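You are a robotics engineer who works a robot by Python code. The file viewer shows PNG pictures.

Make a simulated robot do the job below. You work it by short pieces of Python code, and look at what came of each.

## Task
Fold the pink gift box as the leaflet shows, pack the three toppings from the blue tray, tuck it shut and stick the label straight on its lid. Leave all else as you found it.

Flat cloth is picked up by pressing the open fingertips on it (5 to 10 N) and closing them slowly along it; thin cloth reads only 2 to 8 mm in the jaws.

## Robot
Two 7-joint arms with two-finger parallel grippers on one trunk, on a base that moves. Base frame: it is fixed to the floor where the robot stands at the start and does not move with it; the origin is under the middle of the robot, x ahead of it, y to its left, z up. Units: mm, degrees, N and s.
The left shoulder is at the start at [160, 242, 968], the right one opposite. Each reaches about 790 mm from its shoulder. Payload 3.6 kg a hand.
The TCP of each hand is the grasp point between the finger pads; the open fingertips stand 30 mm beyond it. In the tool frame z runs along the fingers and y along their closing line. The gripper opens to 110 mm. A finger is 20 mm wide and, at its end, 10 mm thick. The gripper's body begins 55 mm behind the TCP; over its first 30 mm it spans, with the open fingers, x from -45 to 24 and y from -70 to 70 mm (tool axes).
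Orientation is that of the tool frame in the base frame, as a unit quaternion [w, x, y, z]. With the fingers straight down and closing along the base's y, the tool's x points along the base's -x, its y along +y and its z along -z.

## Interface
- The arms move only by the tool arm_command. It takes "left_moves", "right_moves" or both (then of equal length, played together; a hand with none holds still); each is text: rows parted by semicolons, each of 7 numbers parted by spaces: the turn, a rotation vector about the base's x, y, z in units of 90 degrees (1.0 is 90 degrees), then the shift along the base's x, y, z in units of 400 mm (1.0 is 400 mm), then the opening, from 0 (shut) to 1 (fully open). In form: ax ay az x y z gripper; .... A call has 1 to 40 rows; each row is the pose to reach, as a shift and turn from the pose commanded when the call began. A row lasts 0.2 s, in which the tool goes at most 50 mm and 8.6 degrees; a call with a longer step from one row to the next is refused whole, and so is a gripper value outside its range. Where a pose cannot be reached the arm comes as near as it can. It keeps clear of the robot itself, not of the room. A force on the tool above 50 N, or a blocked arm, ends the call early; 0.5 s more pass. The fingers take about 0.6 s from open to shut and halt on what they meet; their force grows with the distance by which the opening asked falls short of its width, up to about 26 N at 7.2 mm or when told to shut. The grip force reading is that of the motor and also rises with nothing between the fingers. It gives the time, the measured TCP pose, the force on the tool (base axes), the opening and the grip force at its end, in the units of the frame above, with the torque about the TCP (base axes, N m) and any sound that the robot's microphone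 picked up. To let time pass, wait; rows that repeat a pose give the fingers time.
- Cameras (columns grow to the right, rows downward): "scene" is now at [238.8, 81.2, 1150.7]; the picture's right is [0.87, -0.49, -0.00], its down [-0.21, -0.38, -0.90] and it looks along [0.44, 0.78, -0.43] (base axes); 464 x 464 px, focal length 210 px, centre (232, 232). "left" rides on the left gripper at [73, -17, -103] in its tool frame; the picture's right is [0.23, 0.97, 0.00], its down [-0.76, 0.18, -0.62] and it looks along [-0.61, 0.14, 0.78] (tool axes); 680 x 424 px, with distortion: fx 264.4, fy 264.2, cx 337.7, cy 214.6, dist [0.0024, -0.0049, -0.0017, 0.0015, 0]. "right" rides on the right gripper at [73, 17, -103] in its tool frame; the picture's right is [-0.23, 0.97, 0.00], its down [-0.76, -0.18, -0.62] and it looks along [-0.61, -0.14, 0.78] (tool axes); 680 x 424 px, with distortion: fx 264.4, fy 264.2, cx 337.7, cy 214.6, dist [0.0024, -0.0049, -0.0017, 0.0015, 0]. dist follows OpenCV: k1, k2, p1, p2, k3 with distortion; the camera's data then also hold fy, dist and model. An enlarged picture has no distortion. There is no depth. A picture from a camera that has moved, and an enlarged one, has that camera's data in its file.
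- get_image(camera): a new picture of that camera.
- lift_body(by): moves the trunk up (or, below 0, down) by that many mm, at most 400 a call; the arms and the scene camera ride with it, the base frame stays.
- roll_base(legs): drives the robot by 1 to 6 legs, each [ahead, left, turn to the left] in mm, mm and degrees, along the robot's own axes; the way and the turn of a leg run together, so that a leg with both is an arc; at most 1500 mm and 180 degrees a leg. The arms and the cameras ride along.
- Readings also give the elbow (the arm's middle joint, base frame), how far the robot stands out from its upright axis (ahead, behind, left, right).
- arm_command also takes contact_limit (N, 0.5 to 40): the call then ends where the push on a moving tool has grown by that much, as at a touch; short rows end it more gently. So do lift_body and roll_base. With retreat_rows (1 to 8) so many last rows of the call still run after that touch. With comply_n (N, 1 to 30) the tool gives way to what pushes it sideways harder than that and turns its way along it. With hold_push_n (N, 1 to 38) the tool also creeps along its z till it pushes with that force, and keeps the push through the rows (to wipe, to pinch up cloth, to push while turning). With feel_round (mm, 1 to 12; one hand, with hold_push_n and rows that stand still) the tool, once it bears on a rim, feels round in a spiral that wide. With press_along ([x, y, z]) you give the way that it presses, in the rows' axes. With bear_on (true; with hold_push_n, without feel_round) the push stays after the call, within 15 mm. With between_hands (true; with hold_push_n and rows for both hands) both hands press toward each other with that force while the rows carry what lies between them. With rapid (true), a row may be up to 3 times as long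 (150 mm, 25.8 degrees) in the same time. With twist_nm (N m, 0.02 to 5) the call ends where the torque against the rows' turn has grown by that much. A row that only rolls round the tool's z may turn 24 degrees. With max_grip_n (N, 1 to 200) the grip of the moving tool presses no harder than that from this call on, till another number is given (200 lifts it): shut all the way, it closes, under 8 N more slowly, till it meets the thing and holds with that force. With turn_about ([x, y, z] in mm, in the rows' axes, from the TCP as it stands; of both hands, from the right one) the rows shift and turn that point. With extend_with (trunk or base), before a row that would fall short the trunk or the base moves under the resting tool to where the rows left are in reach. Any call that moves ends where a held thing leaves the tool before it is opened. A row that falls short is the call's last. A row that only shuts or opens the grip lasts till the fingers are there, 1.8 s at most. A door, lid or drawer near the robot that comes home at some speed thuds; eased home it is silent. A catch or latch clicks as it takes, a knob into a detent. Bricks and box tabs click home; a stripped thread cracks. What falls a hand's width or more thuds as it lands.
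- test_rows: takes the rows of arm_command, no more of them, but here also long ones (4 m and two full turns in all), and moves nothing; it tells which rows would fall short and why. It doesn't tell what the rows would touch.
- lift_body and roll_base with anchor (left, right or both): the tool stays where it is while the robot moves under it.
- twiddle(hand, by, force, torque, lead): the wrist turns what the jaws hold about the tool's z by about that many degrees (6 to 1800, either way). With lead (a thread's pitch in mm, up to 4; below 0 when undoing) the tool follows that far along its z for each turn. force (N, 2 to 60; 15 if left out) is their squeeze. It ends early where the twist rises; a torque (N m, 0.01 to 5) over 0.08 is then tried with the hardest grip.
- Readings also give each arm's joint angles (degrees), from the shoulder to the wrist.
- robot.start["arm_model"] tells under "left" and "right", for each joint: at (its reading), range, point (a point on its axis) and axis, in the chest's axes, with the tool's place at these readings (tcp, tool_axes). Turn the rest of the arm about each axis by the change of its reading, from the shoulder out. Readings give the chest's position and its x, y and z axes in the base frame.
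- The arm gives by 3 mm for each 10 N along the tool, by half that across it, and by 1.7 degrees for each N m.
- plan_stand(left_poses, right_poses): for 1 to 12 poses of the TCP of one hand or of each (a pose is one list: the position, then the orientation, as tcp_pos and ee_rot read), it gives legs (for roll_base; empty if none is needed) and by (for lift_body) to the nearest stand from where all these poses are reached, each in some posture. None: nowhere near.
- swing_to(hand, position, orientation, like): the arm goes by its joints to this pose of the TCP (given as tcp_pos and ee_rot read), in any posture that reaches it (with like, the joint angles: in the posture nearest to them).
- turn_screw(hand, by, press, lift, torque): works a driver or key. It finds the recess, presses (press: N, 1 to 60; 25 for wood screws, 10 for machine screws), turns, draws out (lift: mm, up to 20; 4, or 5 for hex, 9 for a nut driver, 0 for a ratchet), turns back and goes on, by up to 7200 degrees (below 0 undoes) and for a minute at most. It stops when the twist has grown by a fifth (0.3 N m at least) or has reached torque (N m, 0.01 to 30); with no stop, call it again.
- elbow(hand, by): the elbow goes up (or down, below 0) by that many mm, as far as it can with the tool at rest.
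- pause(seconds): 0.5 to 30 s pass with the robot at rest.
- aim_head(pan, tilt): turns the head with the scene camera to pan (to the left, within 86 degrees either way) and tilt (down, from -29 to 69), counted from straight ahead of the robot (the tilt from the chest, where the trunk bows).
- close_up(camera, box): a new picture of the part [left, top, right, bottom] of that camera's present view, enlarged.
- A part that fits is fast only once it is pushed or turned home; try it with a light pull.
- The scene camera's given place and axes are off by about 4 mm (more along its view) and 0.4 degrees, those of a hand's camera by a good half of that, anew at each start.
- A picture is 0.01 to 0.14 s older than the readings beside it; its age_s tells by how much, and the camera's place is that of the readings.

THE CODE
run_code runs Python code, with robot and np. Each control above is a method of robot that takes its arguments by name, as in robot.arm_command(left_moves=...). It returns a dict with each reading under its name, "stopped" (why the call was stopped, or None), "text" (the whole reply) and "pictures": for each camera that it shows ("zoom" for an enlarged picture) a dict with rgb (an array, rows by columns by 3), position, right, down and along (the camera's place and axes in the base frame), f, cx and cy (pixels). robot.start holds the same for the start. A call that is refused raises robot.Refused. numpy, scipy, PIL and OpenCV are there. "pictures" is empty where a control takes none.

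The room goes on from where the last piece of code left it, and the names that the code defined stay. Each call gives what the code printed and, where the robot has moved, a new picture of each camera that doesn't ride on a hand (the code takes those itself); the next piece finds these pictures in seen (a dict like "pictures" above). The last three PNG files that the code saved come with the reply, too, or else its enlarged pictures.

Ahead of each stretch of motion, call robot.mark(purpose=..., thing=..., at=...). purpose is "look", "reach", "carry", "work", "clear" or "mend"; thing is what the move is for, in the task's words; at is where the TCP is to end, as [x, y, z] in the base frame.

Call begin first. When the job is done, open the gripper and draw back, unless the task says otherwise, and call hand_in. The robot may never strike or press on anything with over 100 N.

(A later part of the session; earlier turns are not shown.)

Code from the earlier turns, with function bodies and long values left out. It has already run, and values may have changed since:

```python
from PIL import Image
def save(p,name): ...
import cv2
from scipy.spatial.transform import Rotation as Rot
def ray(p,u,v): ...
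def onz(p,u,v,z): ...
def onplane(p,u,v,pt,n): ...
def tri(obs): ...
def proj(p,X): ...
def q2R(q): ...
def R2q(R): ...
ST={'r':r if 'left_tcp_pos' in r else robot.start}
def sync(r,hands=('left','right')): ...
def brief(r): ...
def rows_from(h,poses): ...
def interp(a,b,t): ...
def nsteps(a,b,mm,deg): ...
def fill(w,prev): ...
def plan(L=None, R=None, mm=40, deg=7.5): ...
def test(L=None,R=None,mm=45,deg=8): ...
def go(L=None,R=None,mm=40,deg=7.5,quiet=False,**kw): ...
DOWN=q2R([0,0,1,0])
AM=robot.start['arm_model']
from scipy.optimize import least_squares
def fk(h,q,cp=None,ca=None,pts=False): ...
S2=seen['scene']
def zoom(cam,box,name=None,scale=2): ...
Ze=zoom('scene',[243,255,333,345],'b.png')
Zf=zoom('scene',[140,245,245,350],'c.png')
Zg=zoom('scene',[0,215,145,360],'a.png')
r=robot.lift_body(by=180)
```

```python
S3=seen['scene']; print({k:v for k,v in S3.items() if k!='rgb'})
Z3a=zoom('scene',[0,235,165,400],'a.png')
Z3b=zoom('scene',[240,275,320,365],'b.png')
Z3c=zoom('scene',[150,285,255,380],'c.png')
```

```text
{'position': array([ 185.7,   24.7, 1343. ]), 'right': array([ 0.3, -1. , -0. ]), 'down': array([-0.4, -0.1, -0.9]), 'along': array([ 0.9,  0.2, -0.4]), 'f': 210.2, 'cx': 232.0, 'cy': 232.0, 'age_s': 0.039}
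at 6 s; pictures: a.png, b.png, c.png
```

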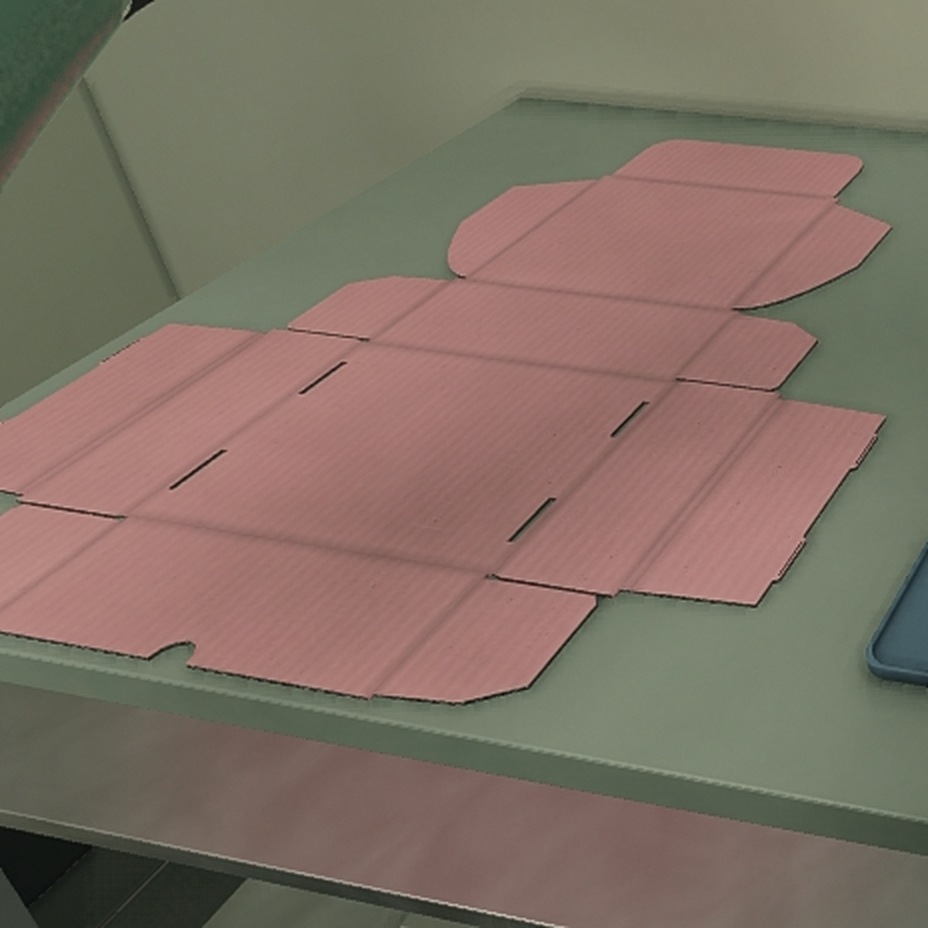

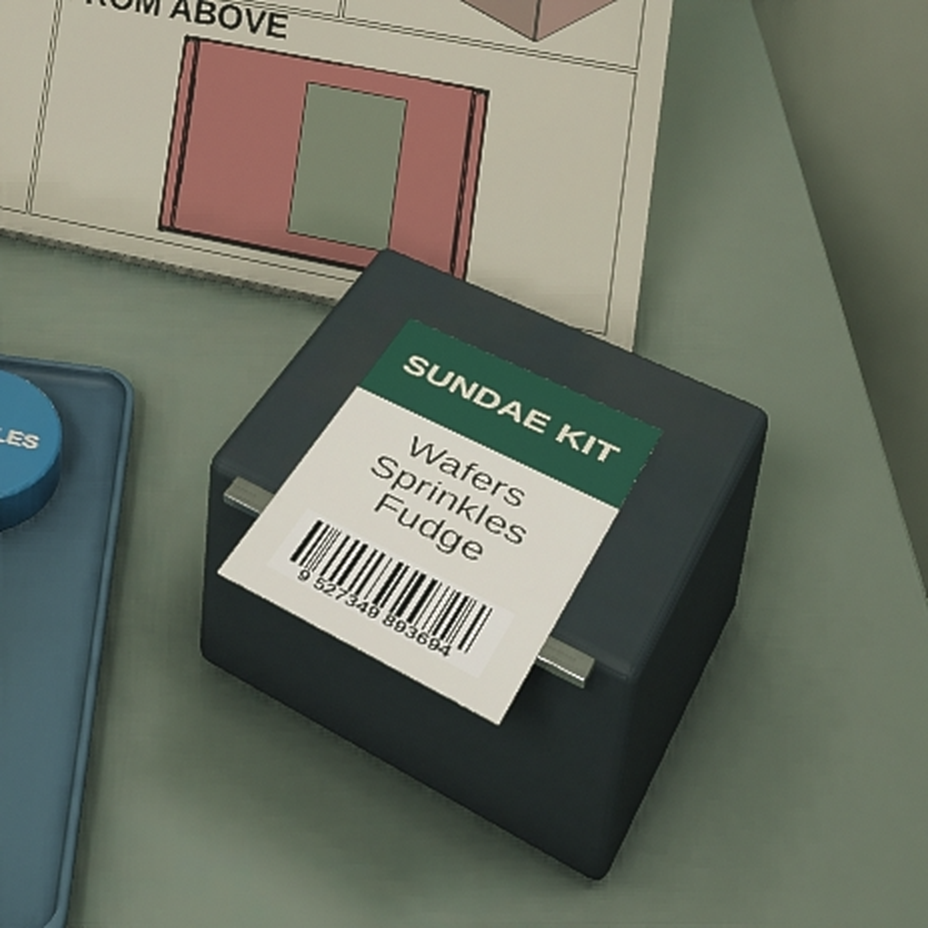

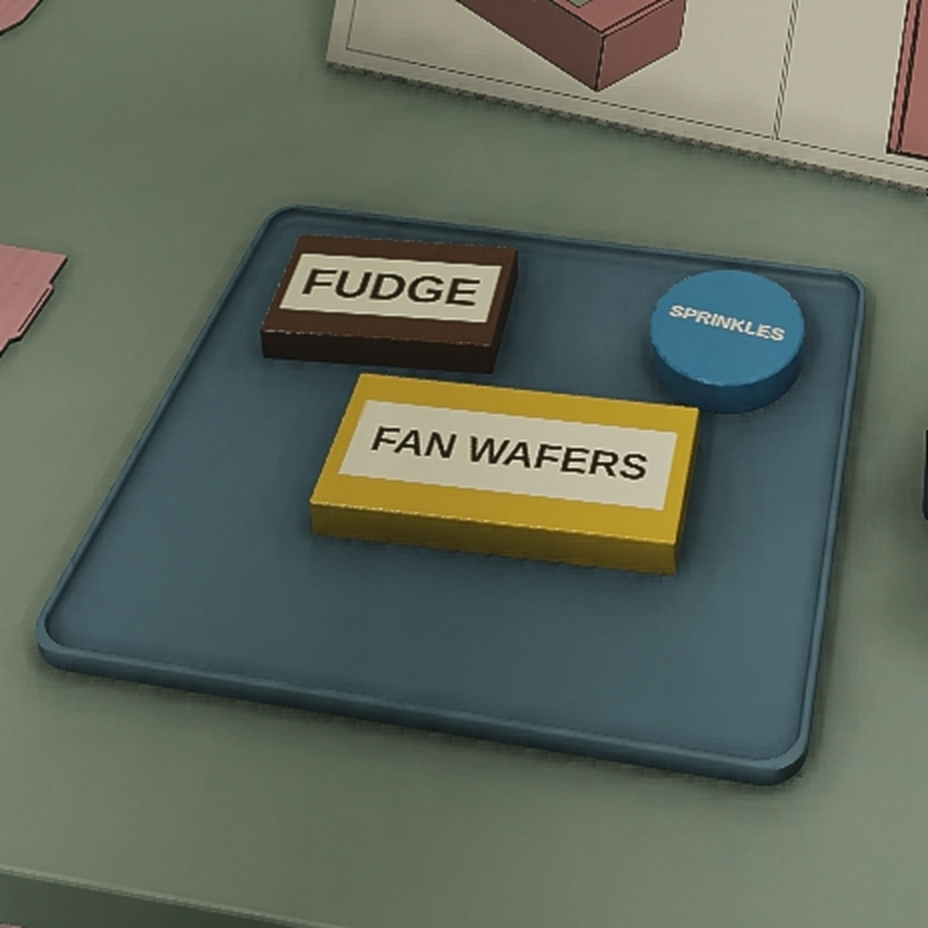

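```python
def T2(A,a,B,b): return tri([(A,a[0]/2,a[1]/2),(B,b[0]/2,b[1]/2)])
for n,(a,b) in dict(slotRF0=((214,570),(509,541)),slotRB1=((476,398),(648,402)),baseBR=((527,373),(677,379)),baseBL=((102,326),(367,339)),sideF=((566,655),(757,604)),sideB=((817,416),(886,416)),dustR=((873,203),(891,228)),earBR=((739,328),(817,341)),earFR=((174,767),(528,686)),lidR=((805,174),(836,199)),backTR=((632,294),(735,309))).items(): print(n,T2(Zg,a,Z3a,b))
for n,(a,b) in dict(FL=((95,434),(218,572)),FR=((497,615),(500,724)),BR=((705,277),(662,429)),BL=((358,159),(411,319)),mL=((289,231),(357,386)),mR=((652,364),(618,508)),foot=((628,865),(599,880))).items(): print('label',n,T2(Ze,a,Z3b,b))
for n,(a,b) in dict(wFL=((146,570),(311,503)),wFR=((637,617),(676,543)),wBR=((681,462),(699,408)),wBL=((238,423),(361,374)),wFRb=((636,662),(675,574)),fFL=((116,378),(262,329)),fFR=((416,393),(496,343)),fBR=((461,289),(516,248)),fBL=((186,276),(301,236)),fFRb=((416,432),(494,372)),s=((726,372),(728,327))).items(): print(n,T2(Zf,a,Z3c,b))
```

```text
slotRF0 (array([538.4, 567.9, 821.6]), [0.2, 0.2])
slotRB1 (array([645.9, 574.6, 823.3]), [0.2, 0.2])
baseBR (array([670.7, 575.6, 820.5]), [0.4, 0.4])
baseBL (array([648.7, 806.1, 821.2]), [0.2, 0.2])
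sideF (array([541. , 412.8, 819.1]), [0.4, 0.4])
sideB (array([676.1, 425.7, 820.9]), [0.3, 0.3])
dustR (array([857.7, 540. , 821.5]), [0.2, 0.2])
earBR (array([725.7, 510.9, 821.7]), [0.1, 0.1])
earFR (array([473.3, 487.2, 819.8]), [0.3, 0.3])
lidR (array([885.9, 610. , 818.8]), [0.0, 0.0])
backTR (array([741.7, 589.8, 819.8]), [0.6, 0.6])
label FL (array([606.1,  72.2, 893.3]), [0.0, 0.0])
label FR (array([580.8,   0.3, 891.5]), [0.0, 0.0])
label BR (array([686.5, -39.4, 893.6]), [0.4, 0.4])
label BL (array([712. ,  31.6, 894.3]), [0.0, 0.0])
label mL (array([682.5,  44.1, 892.4]), [0.2, 0.2])
label mR (array([654.8, -27.5, 893. ]), [0.4, 0.4])
label foot (array([603.5, -30.1, 819.4]), [0.1, 0.1])
wFL (array([582. , 271.1, 837.9]), [0.2, 0.2])
wFR (array([600. , 152.8, 836. ]), [0.1, 0.1])
wBR (array([653.7, 160.4, 836.7]), [0.0, 0.0])
wBL (array([635.2, 278.5, 838.9]), [0.0, 0.0])
wFRb (array([599.2, 153.2, 823.1]), [0.2, 0.2])
fFL (array([647.4, 324. , 836.1]), [0.4, 0.4])
fFR (array([661.3, 238.9, 837.9]), [0.8, 0.8])
fBR (array([709.9, 249.2, 837.2]), [0.1, 0.1])
fBL (array([693. , 331.2, 838.4]), [0.0, 0.0])
fFRb (array([660.2, 239.7, 825.3]), [0.6, 0.6])
s (array([690.5, 159.8, 838.6]), [0.0, 0.0])
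at 6 s; pictures: none, as the robot has not moved
```

```python
P={}
for n,(u,v) in dict(baseFR=(487,576),baseFL=(124,517),baseBR=(677,379),baseBL=(367,339),backTR=(735,309),backTL=(465,278),lidR=(836,199),lidL=(612,177),sideF=(757,604),sideB=(886,416),rollF=(616,594),frontR=(371,697),notch=(170,660),tuckfar=(760,146)).items():
    P[n]=onz(Z3a,u/2,v/2,821); print(n,P[n])
for n,(u,v) in dict(e0=(0,660),e1=(928,820),back=(522,98),left=(0,405)).items(): print(n,onz(Z3a,u/2,v/2,819))
print(onz(S3,348,415,819))
print('shelf edge',onz(S3,200,420,650),onz(S2,200,410,650))
c=(P['baseFR']+P['baseFL']+P['baseBR']+P['baseBL'])/4; print(c)
d=(P['lidR']+P['lidL'])/2-(P['baseFR']+P['baseFL'])/2; print(np.degrees(np.arctan2(d[1],d[0])))
```

```text
baseFR [517.8 560.2 821. ]
baseFL [496.4 789.8 821. ]
baseBR [670.6 575.1 821. ]
baseBL [649.1 806.5 821. ]
backTR [741.2 588.6 821. ]
backTL [720.4 803.6 821. ]
lidR [883.1 607.6 821. ]
lidL [863.7 810.  821. ]
sideF [540.3 411.4 821. ]
sideB [676.3 425.6 821. ]
rollF [526.4 486.  821. ]
frontR [449.1 553.1 821. ]
notch [438.5 666.5 821. ]
tuckfar [940.3 725.  821. ]
e0 [417.8 749.4 819. ]
e1 [468.7 269.1 819. ]
back [ 962.  1008.5  819. ]
left [541.6 970.6 819. ]
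[ 507.1 -141.9  819. ]
shelf edge [492.3 198.4 650. ] [524.1 158.7 650. ]
[583.5 682.9 821. ]
5.272105289287892
at 6 s; pictures: none, as the robot has not moved
```

```python
def yawR(a): return Rot.from_euler('z',a,degrees=True)
def chest():
    r=ST['r']; return np.array(r['chest position']),r['chest axes']
def ik(h,p,R,q0,cp=None,ca=None,w=0.02):
    if cp is None: cp,ca=chest()
    lo,hi=np.array(AM[h]['range']).T
    q0=np.clip(np.array(q0,float),lo+1e-3,hi-1e-3)
    def f(q):
        pp,RR=fk(h,q,cp,ca)
        return np.r_[pp-p,(Rot.from_matrix(RR)*R.inv()).as_rotvec()*200,w*(q-q0)]
    s=least_squares(f,q0,bounds=(lo,hi)); e=f(s.x)
    return s.x,np.linalg.norm(e[:3]),np.degrees(np.linalg.norm(e[3:6])/200),fk(h,s.x,cp,ca,True)[2][3]
for yaw in (0,-45,-90,45,90):
    print(yaw,ik('left',np.array([450,200,960]),yawR(yaw)*DOWN,[100,50,80,100,100,110,100]))
for yaw in (0,-45,-90,45,90):
    print(yaw,ik('right',np.array([450,-200,960]),yawR(yaw)*DOWN,[100,50,-80,100,-100,110,-100]))
test(L=[([400,250,990],DOWN,1)],R=[([400,-250,990],DOWN,1)])
test(L=[([400,250,990],yawR(-90)*DOWN,1)],R=[([400,-250,990],yawR(90)*DOWN,1)])
```

```text
0 (array([140.9, -23. , 147. , 107.4,  40.6,  74.5, 104.2]), np.float64(56.19418760707876), np.float64(14.808045737349731), array([ 324.3,  134.2, 1319.8]))
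-45 (array([140.9, -23. , 147. , 107.4,  40.6,  74.5,  59.2]), np.float64(56.193781958940995), np.float64(14.8070418707601), array([ 324.2,  134.2, 1319.8]))
-90 (array([106.7,   4.6, 147. , 144. ,  54.7, 164. , 172. ]), np.float64(155.94042062410875), np.float64(75.93671675141441), array([ 395.9,  282.4, 1157.7]))
45 (array([140.9, -23. , 147. , 107.4,  40.6,  74.5, 149.2]), np.float64(56.17577354055336), np.float64(14.803712014997636), array([ 324.3,  134.2, 1319.8]))
90 (array([143.1, -23. , 147. , 119.3,  57.6,  69.7, 172. ]), np.float64(54.88105307826033), np.float64(19.357820832657904), array([ 317.5,  134.2, 1328.8]))
0 (array([ 107.1,   48.1,  -97.7,  116.3, -119.5,  103.3, -144.6]), np.float64(0.0030177220500021656), np.float64(0.0015261089809909996), array([ 314.3, -454.9, 1170.8]))
-45 (array([ 103. ,   48.3,  -92.7,  116.3, -123.1,  107.5, -101.4]), np.float64(0.0016937627991490487), np.float64(0.0011241986495494627), array([ 314.5, -455.7, 1156.6]))
-90 (array([  97.9,   48.3,  -86.6,  116.3, -127.6,  112.5,  -59. ]), np.float64(0.004840978237459052), np.float64(0.002465063413944532), array([ 314.6, -455.7, 1139.6]))
45 (array([ 141.3,   32.9, -141.4,  120.2,  -90.1,   61.8, -172. ]), np.float64(7.92222623131877), np.float64(4.39957820480994), array([ 305.9, -396.3, 1308.4]))
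90 (array([ 144.8,   24.6, -147. ,  133.4, -115.5,   49.1, -172. ]), np.float64(42.496057373551956), np.float64(19.959008742957216), array([ 309.8, -357.5, 1333.6]))
left hand would fall short: row 9, 10, 11 (row 9: joint 2, 3 at its end (1 is at the shoulder); short by 7.0 mm and 0.0 degrees; another posture of the arm reaches the last pose; with extend_with the robot looks for a place from which the rows are in reach)
left hand would fall short: row 10, 11, 12 (row 10: joint 2, 3 at its end (1 is at the shoulder); short by 11.0 mm and 2.0 degrees; another posture of the arm reaches the last pose; with extend_with the robot looks for a place from which the rows are in reach)
right hand would fall short: row 2, 3, 4, 5, 6, 7, 8, 9, 10, 11, 12 (row 2: joint 7 at its end (1 is at the shoulder); short by 5.0 mm and 3.0 degrees; another posture of the arm reaches the last pose; with extend_with the robot looks for a place from which the rows are in reach)
at 6 s; pictures: scene
```

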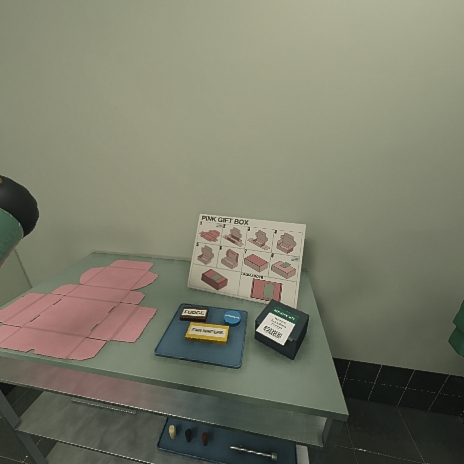

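```python
rng=np.random.default_rng(0)
def sols(h,p,R,n=40):
    lo,hi=np.array(AM[h]['range']).T; out=[]
    for i in range(n):
        q,e,a,el=ik(h,np.array(p,float),R,rng.uniform(lo,hi)*0.8+0.1*(lo+hi),w=0.01)
        if e<1 and a<1: out.append((q,el))
    return out
for q,el in sorted(sols('right',[480,-80,900],DOWN,60),key=lambda s:(np.sign(s[0][5]),s[1][2])): print(np.round(q),np.round(el))
```

```text
[  66.   18.  -57.  100.  120. -150.  127.] [ 346. -316.  989.]
[  69.   20.  -60.  100.  119. -143.  124.] [ 351. -323. 1002.]
[  69.   20.  -61.  100.  118. -142.  123.] [ 352. -325. 1005.]
[  71.   21.  -64.  100.  117. -138.  121.] [ 355. -329. 1013.]
[  73.   22.  -65.  100.  117. -136.  120.] [ 357. -332. 1018.]
[  76.   23.  -70.  100.  116. -130.  118.] [ 361. -338. 1033.]
[  83.   25.  -78.  100.  115. -119.  113.] [ 369. -346. 1063.]
[  83.   25.  -79.  100.  115. -119.  113.] [ 369. -346. 1065.]
[  87.   25.  -84.  100.  115. -113.  111.] [ 373. -349. 1082.]
[  92.   25.  -90.  100.  116. -106.  108.] [ 377. -350. 1106.]
[  94.   25.  -93.  100.  116. -104.  107.] [ 378. -350. 1115.]
[  95.   25.  -94.  100.  116. -102.  107.] [ 378. -349. 1119.]
[  95.   25.  -94.  100.  116. -102.  107.] [ 378. -349. 1119.]
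[ 102.   25. -102.  100.  117.  -94.  104.] [ 381. -346. 1148.]
[ 103.   24. -104.  100.  118.  -92.  103.] [ 382. -344. 1155.]
[ 103.   24. -104.  100.  118.  -91.  103.] [ 382. -344. 1157.]
[ 119.   18. -124.  100.  124.  -70.   93.] [ 380. -314. 1228.]
[ 121.   16. -127.  100.  125.  -68.   91.] [ 379. -308. 1237.]
[ 125.   13. -132.  100.  129.  -62.   87.] [ 375. -293. 1256.]
[ 134.    2. -147.  100.  144.  -46.   71.] [ 359. -238. 1300.]
[ 63.  16. -52. 100. 163. 160. 172.] [ 339. -304.  974.]
[  93.   25.  -91.  100. -130.  105. -138.] [ 377. -350. 1110.]
[ 105.   24. -106.  100. -115.   90. -131.] [ 382. -343. 1162.]
[ 109.   23. -111.  100. -110.   85. -129.] [ 382. -337. 1180.]
[ 118.   18. -124.  100.  -96.   71. -126.] [ 380. -316. 1225.]
[ 119.   17. -125.  100.  -94.   69. -126.] [ 379. -312. 1231.]
[ 121.   16. -127.  100.  -92.   67. -126.] [ 378. -307. 1238.]
[ 122.   15. -129.  100.  -89.   65. -126.] [ 377. -302. 1245.]
[ 123.   15. -130.  100.  -88.   64. -126.] [ 377. -299. 1248.]
[ 131.    7. -142.  100.  -70.   51. -129.] [ 366. -259. 1286.]
[ 134.    2. -147.  100.  -60.   46. -133.] [ 359. -238. 1300.]
at 6 s; pictures: none, as the robot has not moved
```

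```python
pl=np.array([400,340,1020.]);pr=pl*[1,-1,1]
ql=ik('left',pl,yawR(-90)*DOWN,[90,65,-80,115,116,-110,40]);qr=ik('right',pr,yawR(90)*DOWN,[90,65,-80,115,116,-110,40])
print(ql,qr)
robot.mark(purpose='reach',thing='pink gift box',at=pl.tolist())
r=robot.swing_to(hand='left',position=pl.tolist(),orientation=R2q(yawR(-90)*DOWN),like=ql[0].tolist()); brief(r); print(r['left_joint angles'],r['left_elbow'])
robot.mark(purpose='reach',thing='pink gift box',at=pr.tolist())
r=robot.swing_to(hand='right',position=pr.tolist(),orientation=R2q(yawR(90)*DOWN),like=qr[0].tolist()); brief(r); print(r['right_joint angles'],r['right_elbow'],r['stands out'])
sync(r);ST['r']=r
```

```text
(array([  97. ,   74.7,  -73.6,  123.7,  141.6, -126.7,    4.4]), np.float64(0.003850002328892026), np.float64(0.0015513538092478464), array([ 194.9,  535.1, 1149.6])) (array([  97. ,   74.7,  -73.6,  123.7,  141.6, -126.7,    4.5]), np.float64(0.0038466989648832635), np.float64(0.0015484922632525019), array([ 195.3, -535.5, 1149.5]))
t=14.5 stopped=None
 left p=[401.0, 340.1, 1020.2] z=[0.0, -0.0, -1.0] y=[1.0, 0.0, 0.0] F=[-0.2, -0.3, 0.4] T=[0.01, 0.02, 0.01] open=110.0 grip=0.1
 right p=[418.5, -250.9, 1155.0] z=[0.0, -0.0, -1.0] y=[0.0, 1.0, -0.0] F=[0.0, -0.1, -0.1] T=[0.02, 0.03, -0.02] open=110.0 grip=0.0
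[97.3, 74.6, -75.3, 123.2, 139.9, -124.9, 3.0] [193.2, 535.8, 1154.9]
t=20.2 stopped=None
 left p=[400.3, 339.5, 1019.9] z=[0.0, -0.0, -1.0] y=[1.0, 0.0, 0.0] F=[-0.9, 0.0, 0.2] T=[0.01, 0.04, 0.0] open=110.0 grip=0.1
 right p=[400.3, -339.5, 1020.3] z=[-0.0, 0.0, -1.0] y=[-1.0, -0.0, 0.0] F=[0.1, 0.2, -0.5] T=[0.02, -0.04, -0.02] open=110.0 grip=0.1
[95.9, 74.5, -73.5, 123.5, 140.3, -126.0, 3.6] [193.0, -534.3, 1151.7] [471.0, 270.0, 604.0, 604.0]
at 20 s; pictures: scene
```

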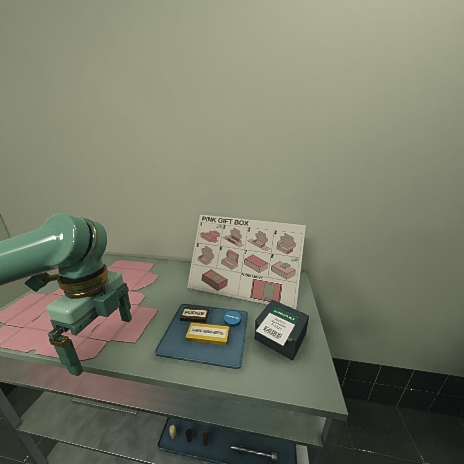

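```python
x,y,hd=ST['r']['robot x, y, heading']
a=np.radians(5.3); d=np.array([115.5-x,639.6-y]); leg=[d@[np.cos(a),np.sin(a)],d@[-np.sin(a),np.cos(a)],0]
print(leg)
robot.mark(purpose='reach',thing='pink gift box',at=[538,332,1020])
r=robot.roll_base(legs=[[0,0,5.3-hd],[float(v) for v in leg]]); brief(r); print(r['robot x, y, heading'])
robot.mark(purpose='look',thing='pink gift box',at=r['right_tcp_pos'])
r=robot.aim_head(pan=0,tilt=45); sync(r); ST['r']=r; print(r['text'])
```

```text
[np.float64(167.54846406847403), np.float64(630.4186800756266), 0]
t=24.4 stopped=None
 left p=[469.9, 1029.3, 1019.0] z=[0.0, -0.0, -1.0] y=[0.99, 0.1, -0.0] F=[-0.6, 0.0, 0.3] T=[0.01, -0.03, 0.0] open=110.0 grip=0.1
 right p=[537.5, 351.9, 1019.0] z=[0.0, -0.0, -1.0] y=[-0.99, -0.1, 0.0] F=[-0.8, -0.7, 0.0] T=[0.0, -0.04, -0.01] open=110.0 grip=0.0
[105.7, 651.4, 5.6]
time_s: 25.7
left_tcp_pos: [470.0, 1029.6, 1018.8]
left_ee_rot: [0.001, 0.671, 0.742, -0.001]
left_force: [-0.4, -0.3, -0.1]
left_ft_torque: [0.0, 0.05, -0.01]
left_opening: 110.0
left_gripper_force: 0.2
left_joint angles: [94.3, 74.5, -71.7, 123.3, 140.6, -126.5, 4.1]
left_elbow: [243.7, 1203.5, 1150.6]
right_tcp_pos: [537.5, 352.1, 1019.1]
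right_ee_rot: [0.0, 0.743, -0.67, 0.0]
right_force: [0.1, -0.9, -0.1]
right_ft_torque: [0.02, 0.02, -0.04]
right_opening: 110.0
right_gripper_force: 0.1
right_joint angles: [96.0, 74.4, -73.5, 123.4, 140.4, -126.1, 3.7]
right_elbow: [350.3, 136.9, 1152.3]
trunk travel left (down, up): [-269.0, 494.0]
robot x, y, heading: [105.7, 651.1, 5.6]
stands out: [471.0, 304.0, 604.0, 604.0]
chest position: [168.1, 657.9, 1155.8]
chest axes: [[0.9794, 0.0966, -0.1773], [-0.0982, 0.9952, 0.0], [0.1764, 0.0174, 0.9842]]
head pan, tilt: [0.1, 45.0]
at 26 s; pictures: scene
```

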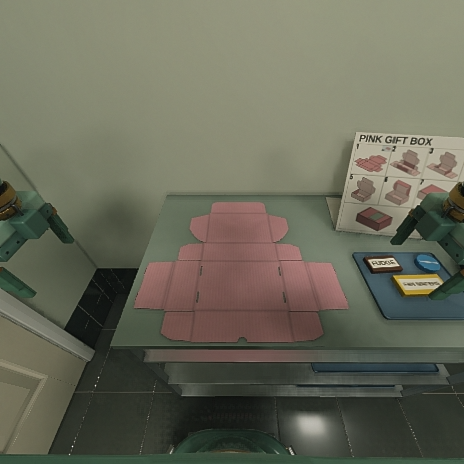

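```python
S4=seen['scene']
def mosaic(cam,box,n=2):
    # enlarged picture from n x n close-ups; returns list of pictures
    l,t,r_,b=box; out=[]
    for j in range(n):
        for i in range(n):
            out.append(robot.close_up(camera=cam,box=[l+(r_-l)*i/n,t+(b-t)*j/n,l+(r_-l)*(i+1)/n,t+(b-t)*(j+1)/n])['pictures']['zoom'])
    return out
def ortho(pics,origin,eu,ev,urange,vrange,s=2.0):
    # top view: image rows = -u, columns = -v
    H=int((urange[1]-urange[0])*s);W=int((vrange[1]-vrange[0])*s)
    uu,vv=np.meshgrid(urange[1]-(np.arange(H)+.5)/s,vrange[1]-(np.arange(W)+.5)/s,indexing='ij')
    X=np.array(origin)+uu[...,None]*np.array(eu)+vv[...,None]*np.array(ev)
    img=np.zeros((H,W,3),np.uint8)
    for p in pics:
        d=X-np.array(p['position']);z=d@np.array(p['along'])
        mx=(p['cx']+p['f']*(d@np.array(p['right']))/z-0.5).astype('f4');my=(p['cy']+p.get('fy',p['f'])*(d@np.array(p['down']))/z-0.5).astype('f4')
        rgb=np.asarray(p['rgb']).astype('uint8');ok=(mx>=-.6)&(mx<=rgb.shape[1]-.4)&(my>=-.6)&(my<=rgb.shape[0]-.4)&(z>0)
        w=cv2.remap(rgb,mx,my,cv2.INTER_CUBIC,borderMode=cv2.BORDER_REPLICATE);img[ok]=w[ok]
    return img
M4=mosaic('scene',[120,160,360,400],3)
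a=np.radians(5.3);EU=np.array([np.cos(a),np.sin(a),0]);EV=np.array([-np.sin(a),np.cos(a),0]);EW=np.array([0,0,1.])
img=ortho(M4,[583.5,683,821],EU,EV,(-180,400),(-300,300),2)
Image.fromarray(img).save('a.png')
Z4a=zoom('scene',[275,250,355,350],'b.png')
Z4b=zoom('scene',[128,250,208,350],'c.png')
```

```text
at 26 s; pictures: a.png, b.png, c.png
```

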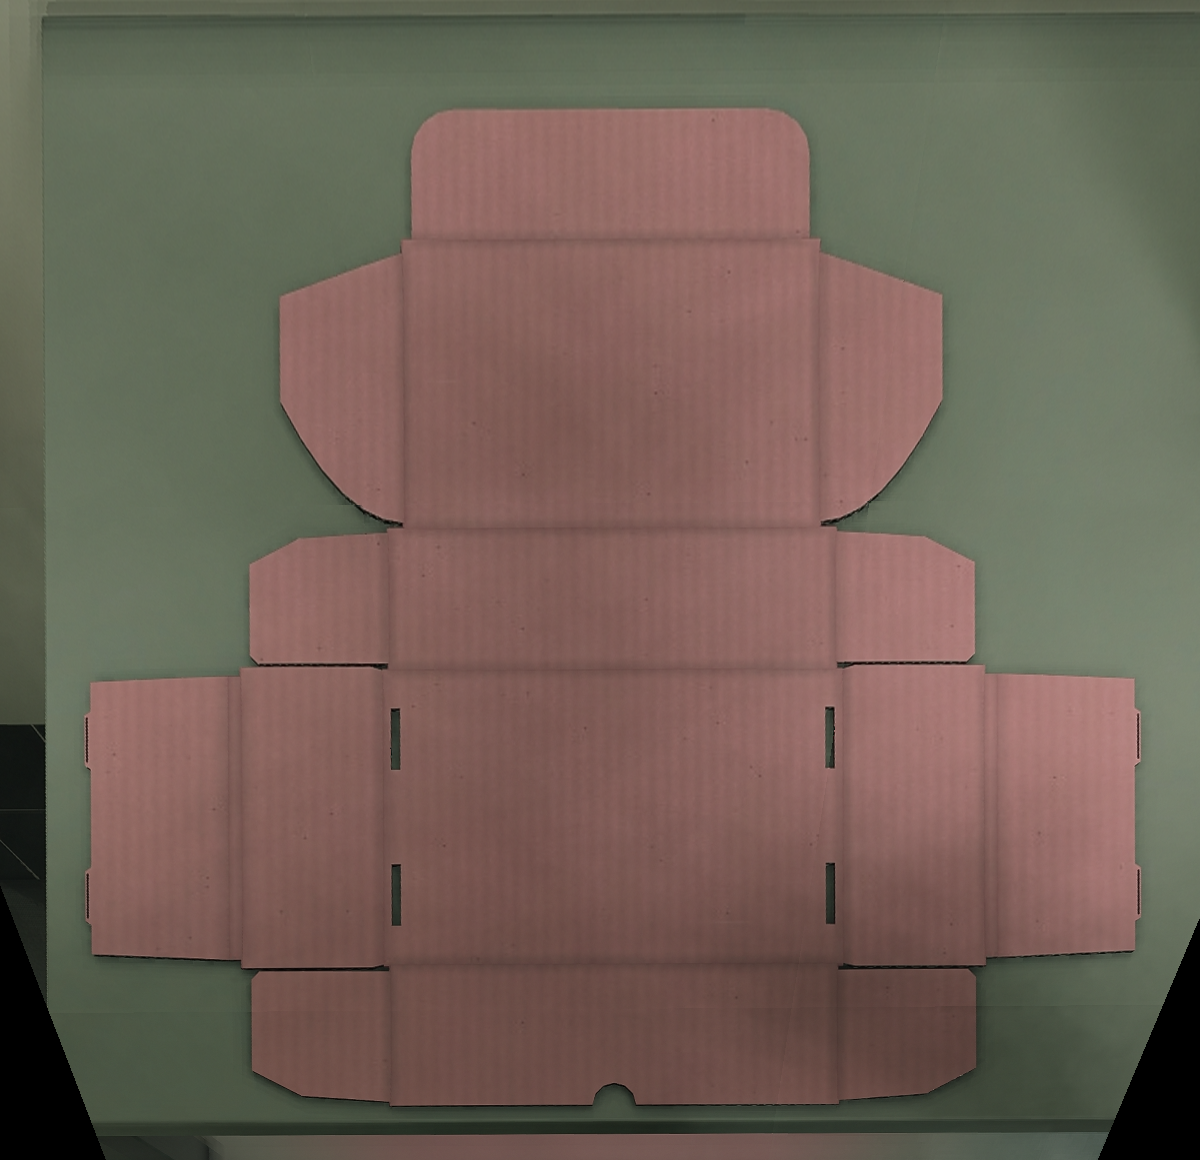

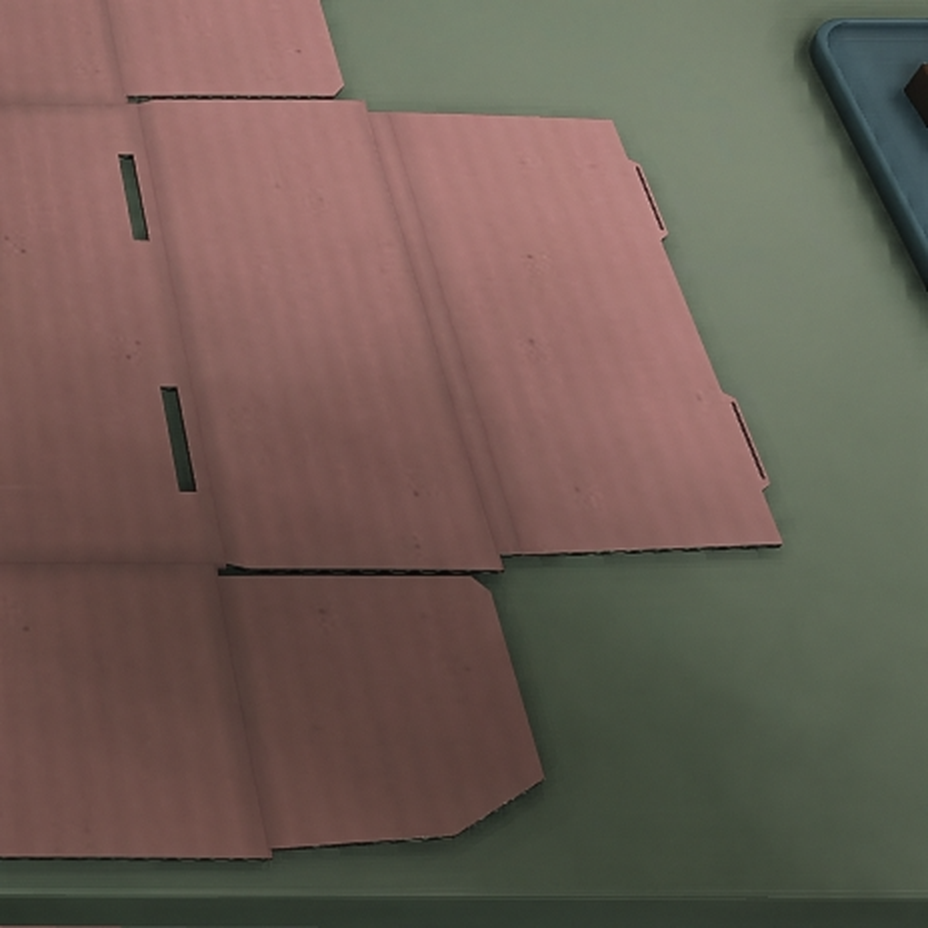

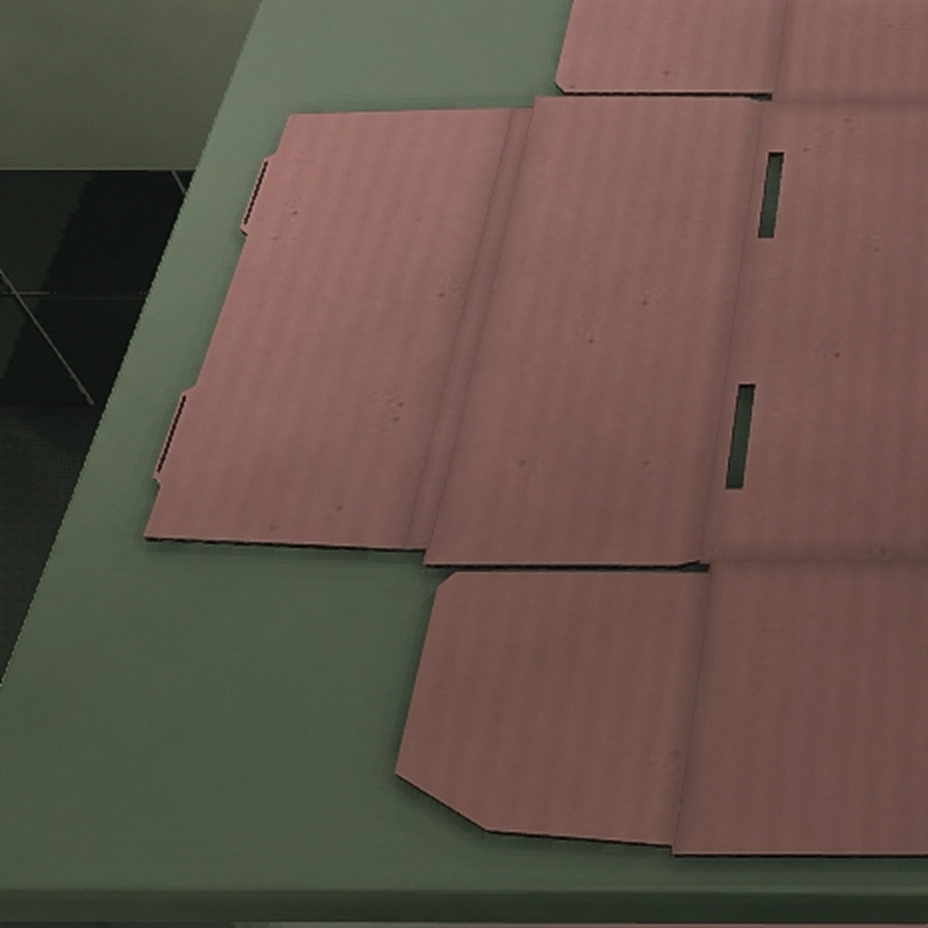

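```python
O0=np.array([583.5,683,821.])
def o2w(c,r_,s=2,u1=400,v1=300,O=O0): return O+(u1-r_/s)*EU+(v1-c/s)*EV
def pick(pics,X):
    best=None
    for p in pics:
        uv=proj(p,X)
        if 0<=uv[0]<=464 and 0<=uv[1]<=464: return p,uv
pts={'slotRF0':((835,924),(513,541)),'slotRB1':((835,707),(648,402)),'slotLF0':((401,925),(175,488)),'slotLB1':((400,708),(346,362)),'sideRF':((1135,951),(757,604)),'sideRB':((1134,679),(886,416)),'sideLB':((91,683),(168,324)),'rollRF':((985,965),(616,594)),'earFR':((976,1069),(528,686)),'earBR':((975,562),(817,341)),'earBL':((250,563),(355,282)),'dustR':((942,295),(891,228)),'dustL':((280,296),(513,186)),'frontR':((839,1104),(371,697)),'lidR':((820,239),(836,199)),'backTR':((837,527),(745,310))}
for n,(a_,b_) in pts.items():
    X=o2w(*a_);uv=proj(S4,X); Y,e=tri([(S4,*uv),(Z3a,b_[0]/2,b_[1]/2)]); print(n,Y,e)
img2=ortho([Z3a],O0,EU,EV,(-180,400),(-300,300),2)
g1=cv2.cvtColor(img,cv2.COLOR_RGB2GRAY);g2=cv2.cvtColor(img2,cv2.COLOR_RGB2GRAY)
Image.fromarray(np.dstack([img[...,0],img2[...,0],img2[...,0]])).save('a.png')
```

```text
slotRF0 [533.3 560.7 825.5] [2.7, 2.7]
slotRB1 [640.5 570.7 825.7] [2.7, 2.7]
slotLF0 [511.8 774.8 827.7] [2.7, 2.7]
slotLB1 [618.4 785.3 827.9] [2.6, 2.6]
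sideRF [535.5 409.4 822.6] [3.0, 3.0]
sideRB [670.3 422.7 823.3] [2.9, 2.9]
sideLB [615.8 937.9 828.9] [2.5, 2.5]
rollRF [521.7 483.5 822.7] [3.0, 3.0]
earFR [468.8 483.6 823.3] [2.6, 2.6]
earBR [720.1 507.5 823.8] [2.5, 2.5]
earBL [687.4 867.4 824.4] [3.7, 3.7]
dustR [850.9 536.3 823.8] [2.2, 2.2]
dustL [817.4 863.8 827.5] [3.3, 3.3]
frontR [445.  550.1 823.5] [2.6, 2.6]
lidR [871.5 599.6 826. ] [2.9, 2.9]
backTR [734.8 577.  822.3] [4.1, 4.1]
at 26 s; pictures: a.png
```

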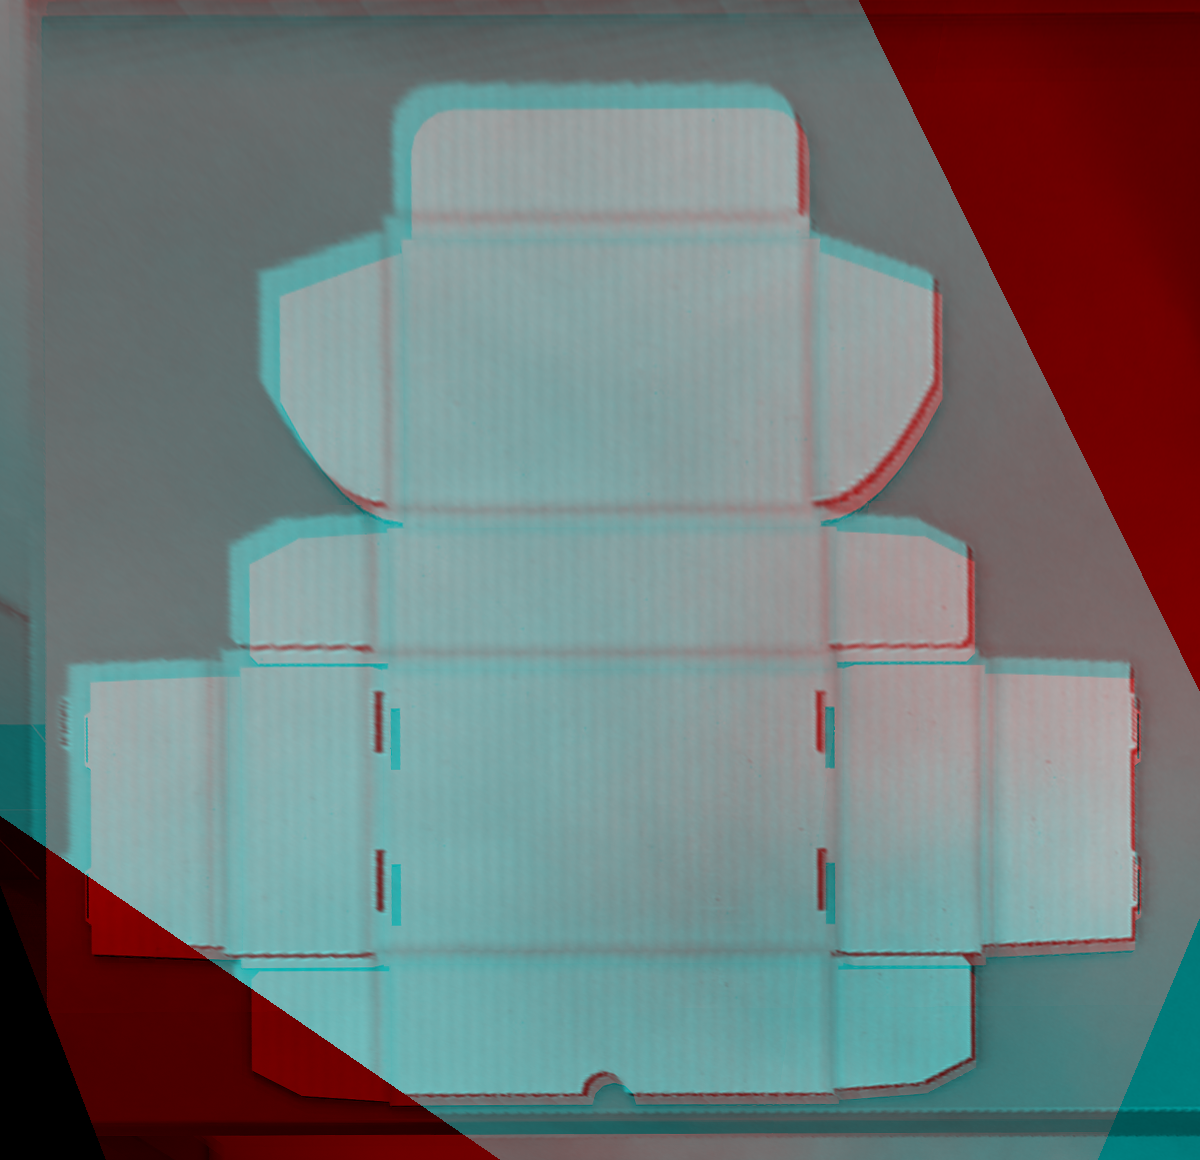

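```python
z=zoom('scene',[380,170,464,310],'a.png')
pL=robot.get_image(camera='left')['pictures']['left']; save(pL,'b.png')
pR=robot.get_image(camera='right')['pictures']['right']; save(pR,'c.png')
```

```text
at 26 s; pictures: a.png, b.png, c.png
```

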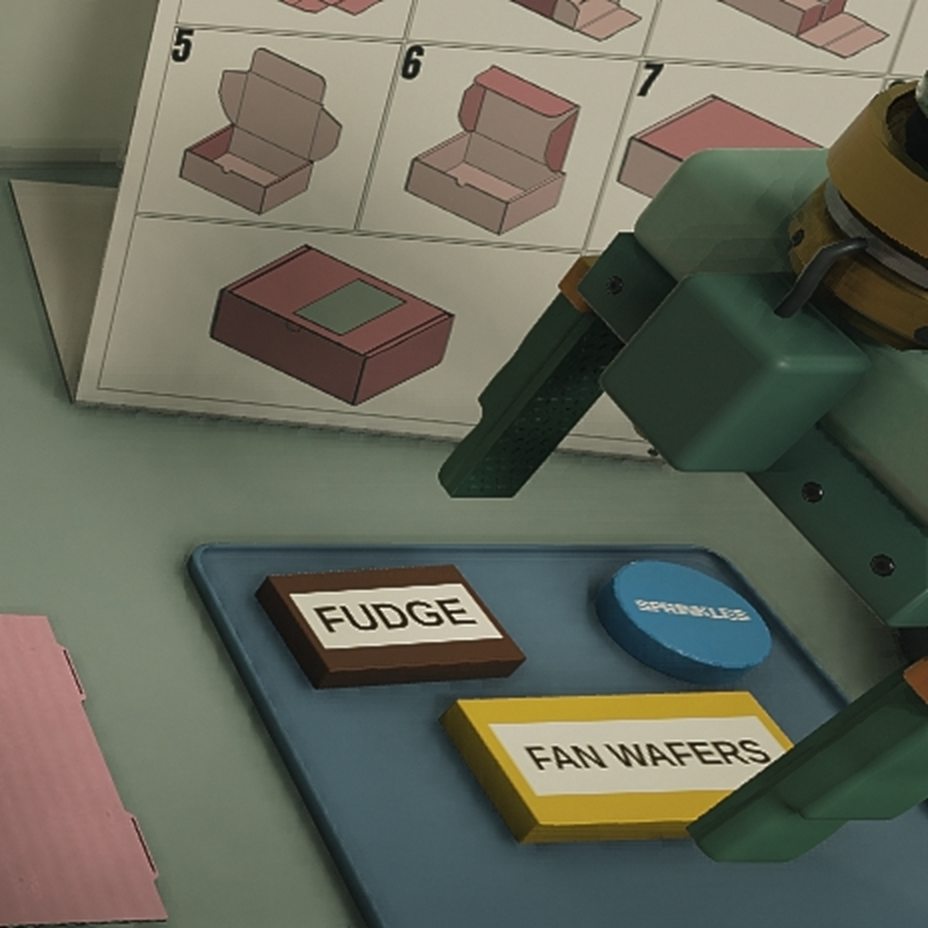

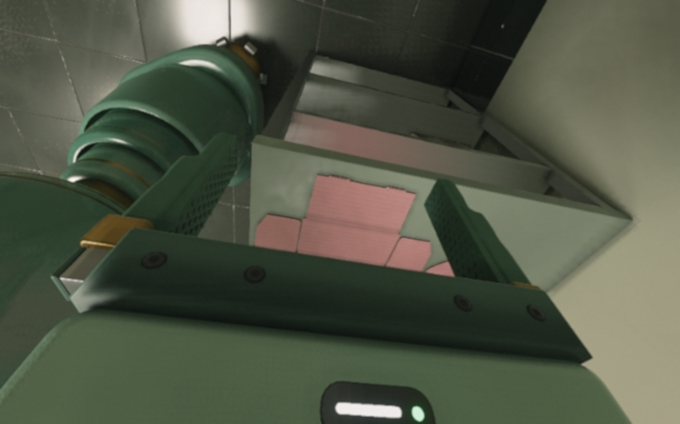

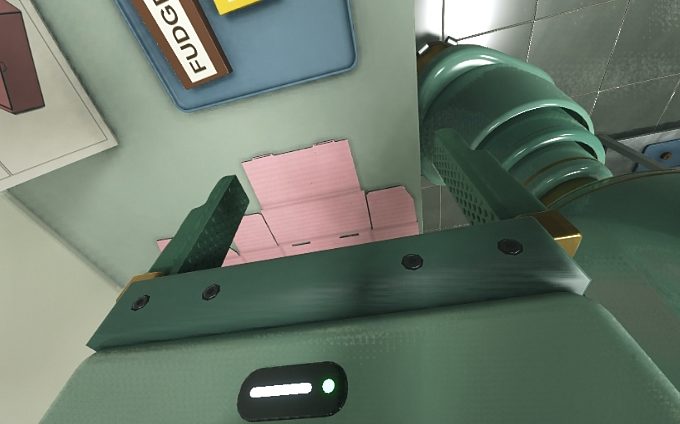

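```python
ZR=zoom('right',[230,120,430,260],'a.png',1.5)
ZL=zoom('left',[245,150,445,290],'b.png',1.5)
print(np.asarray(ZR['rgb']).shape)
```

```text
(423, 680, 3)
at 26 s; pictures: a.png, b.png
```

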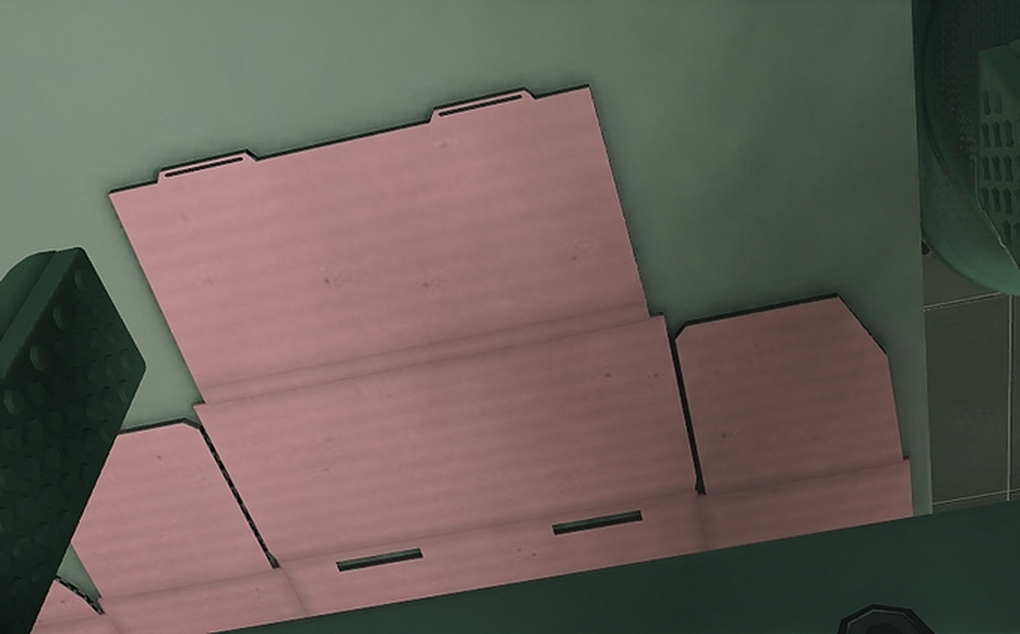

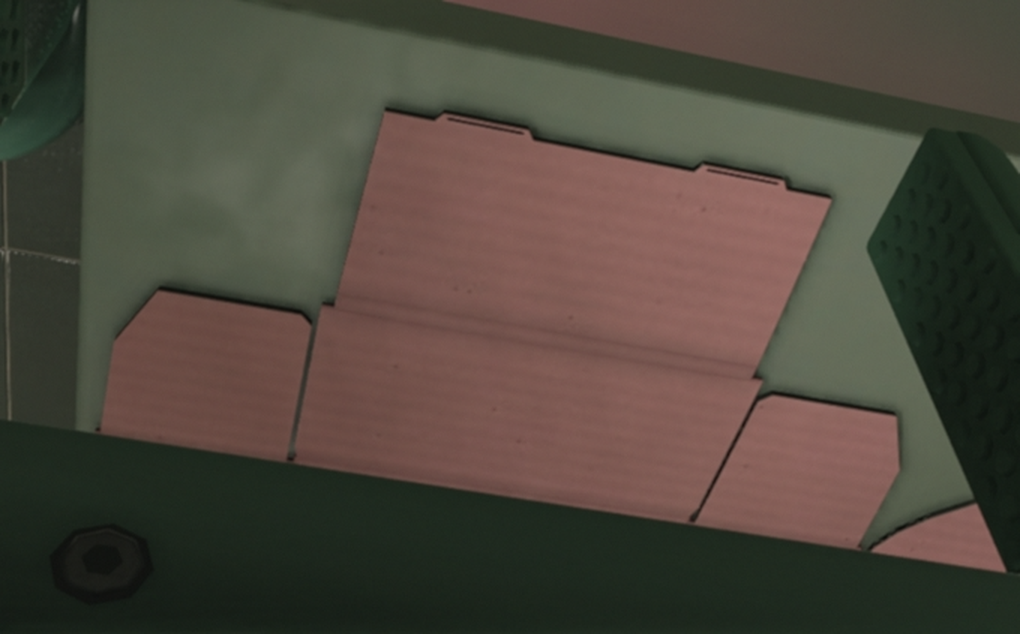

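```python
obsR={'sideRF':((1135,951),(589,87)),'sideRB':((1134,679),(110,194)),'rollRF':((985,965),(664,315)),'rollRB':((985,665),(194,406)),'earFR':((976,1069),(838,297)),'frontR':((839,1104),(909,459))}
obsL={'sideLF':((92,954),(385,110)),'sideLB':((91,683),(831,199)),'rollLF':((242,967),(323,305)),'rollLB':((241,668),(762,380)),'earFL':((252,1071),(159,290)),'earBL':((250,563),(896,415))}
for Z,ob in((ZR,obsR),(ZL,obsL)):
    for n,(a_,b_) in ob.items():
        uv=proj(S4,o2w(*a_)); print(n,tri([(S4,*uv),(Z,b_[0]/1.5,b_[1]/1.5)]))
def res(x):
    out=[]
    for Z,ob in((ZR,obsR),(ZL,obsL)):
        for n,(a_,b_) in ob.items():
            u=(817.5-a_[1])/2*x[4];v=(613.5-a_[0])/2*x[5];t=np.radians(x[3])
            X=np.array([x[0]+u*np.cos(t)-v*np.sin(t),x[1]+u*np.sin(t)+v*np.cos(t),x[2]])
            out+=list(proj(Z,X)-np.array(b_)/1.5)
    return np.array(out)
s=least_squares(res,[575,675,821,5.3,1,1]); print(np.round(s.x,3).tolist(),res(s.x))
print(o2w(613.5,817.5))
```

```text
sideRF (array([534.7, 406.2, 815.4]), [1.3, 1.3])
sideRB (array([672.5, 419.9, 815.4]), [0.4, 0.4])
rollRF (array([519.9, 481.3, 816.1]), [1.7, 1.7])
rollRB (array([671.8, 495.9, 816.3]), [0.4, 0.4])
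earFR (array([467.2, 481. , 816.6]), [1.6, 1.6])
frontR (array([442.6, 548.2, 817.2]), [2.0, 2.0])
sideLF (array([478.9, 926.9, 825.3]), [2.7, 2.7])
sideLB (array([614.3, 940.2, 823.2]), [2.0, 2.0])
rollLF (array([479.5, 852.1, 825.6]), [2.3, 2.3])
rollLB (array([629. , 866.7, 823.2]), [1.7, 1.7])
earFL (array([428.7, 842.2, 826.7]), [2.1, 2.1])
earBL (array([681.1, 866.9, 823.3]), [1.8, 1.8])
[572.734, 671.172, 821.715, 6.027, 1.004, 1.009] [-0.8 -1.  -0.3  1.  -0.4  0.8  1.1  1.4  1.4 -1.7  1.4 -0.4  0.4  0.6
 -1.1 -1.   1.2  0.6 -0.8  0.4  1.4 -0.3  1.1 -0.3]
[575.4 675.5 821. ]
at 26 s; pictures: none, as the robot has not moved
```

```python
BX={'o':np.array([573.5,673,820.]),'yaw':5.7}
def RB(): return yawR(BX['yaw'])
def W(u,v=None,w=None):
    p=np.array(u if v is None else [u,v,w],float); return BX['o']+RB().apply(p)
def B(X): return RB().inv().apply(np.array(X,float)-BX['o'])
def ori(z,x):
    z=np.array(z,float);z/=np.linalg.norm(z);x=np.array(x,float);x=x-z*(x@z);x/=np.linalg.norm(x)
    return RB()*Rot.from_matrix(np.c_[x,np.cross(z,x),z])
def rb(axis,deg):
    ax={'u':[1,0,0],'v':[0,1,0],'w':[0,0,1]}[axis] if isinstance(axis,str) else axis
    return Rot.from_rotvec(RB().apply(ax)*np.radians(deg))
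def pose(pt,R,opening,tool=(0,0,30)):
    # TCP pose that puts the tool point at box point pt
    return (W(pt)-R.apply(tool),R,opening/110)
def toolpt(h,tool,r=None):
    r=r or ST['r']; return B(np.array(r[h+'_tcp_pos'])+q2R(r[h+'_ee_rot']).apply(tool))
def FB(h,r=None):
    r=r or ST['r']; return RB().inv().apply(r[h+'_force'])
sn=lambda d:np.sin(np.radians(d)); cs=lambda d:np.cos(np.radians(d))
RH_L=ori([0,-sn(28),-cs(28)],[0,1,0])          # left hold-down, leaning left
RP=rb('v',-2)*ori([0,0,-1],[0,-1,0])          # right pusher, camera to the right
print(RB().inv().apply(RP.as_matrix().T))
pL1=pose([30,-25,15],RH_L,50,(10,0,30))
pR1=pose([-148.5,-95,15],RP,110,(0,55,30))
print(B(pL1[0]),B(pR1[0]))
test(L=[pose([30,-25,70],RH_L,50,(10,0,30)),pL1],R=[pose([-148.5,-95,70],RP,110,(0,55,30)),pR1])
test(L=[pose([30,-25,70],RH_L,50,(10,0,30)),pose([30,-25,0],RH_L,50,(10,0,30)),(None,),(None,)],R=[pose([-148.5,-95,70],RP,110,(0,55,30)),pose([-148.5,-95,0],RP,110,(0,55,30)),pose([-120,-95,50],RP,110,(0,55,30)),pose([-45,-95,50],RP,110,(0,55,30))])
```

```text
[[ 0. -1.  0.]
 [-1. -0. -0.]
 [ 0.  0. -1.]]
[ 30.  -19.7  46.2] [-94.6 -95.   46.9]
every row is in reach
every row is in reach
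at 26 s; pictures: scene
```

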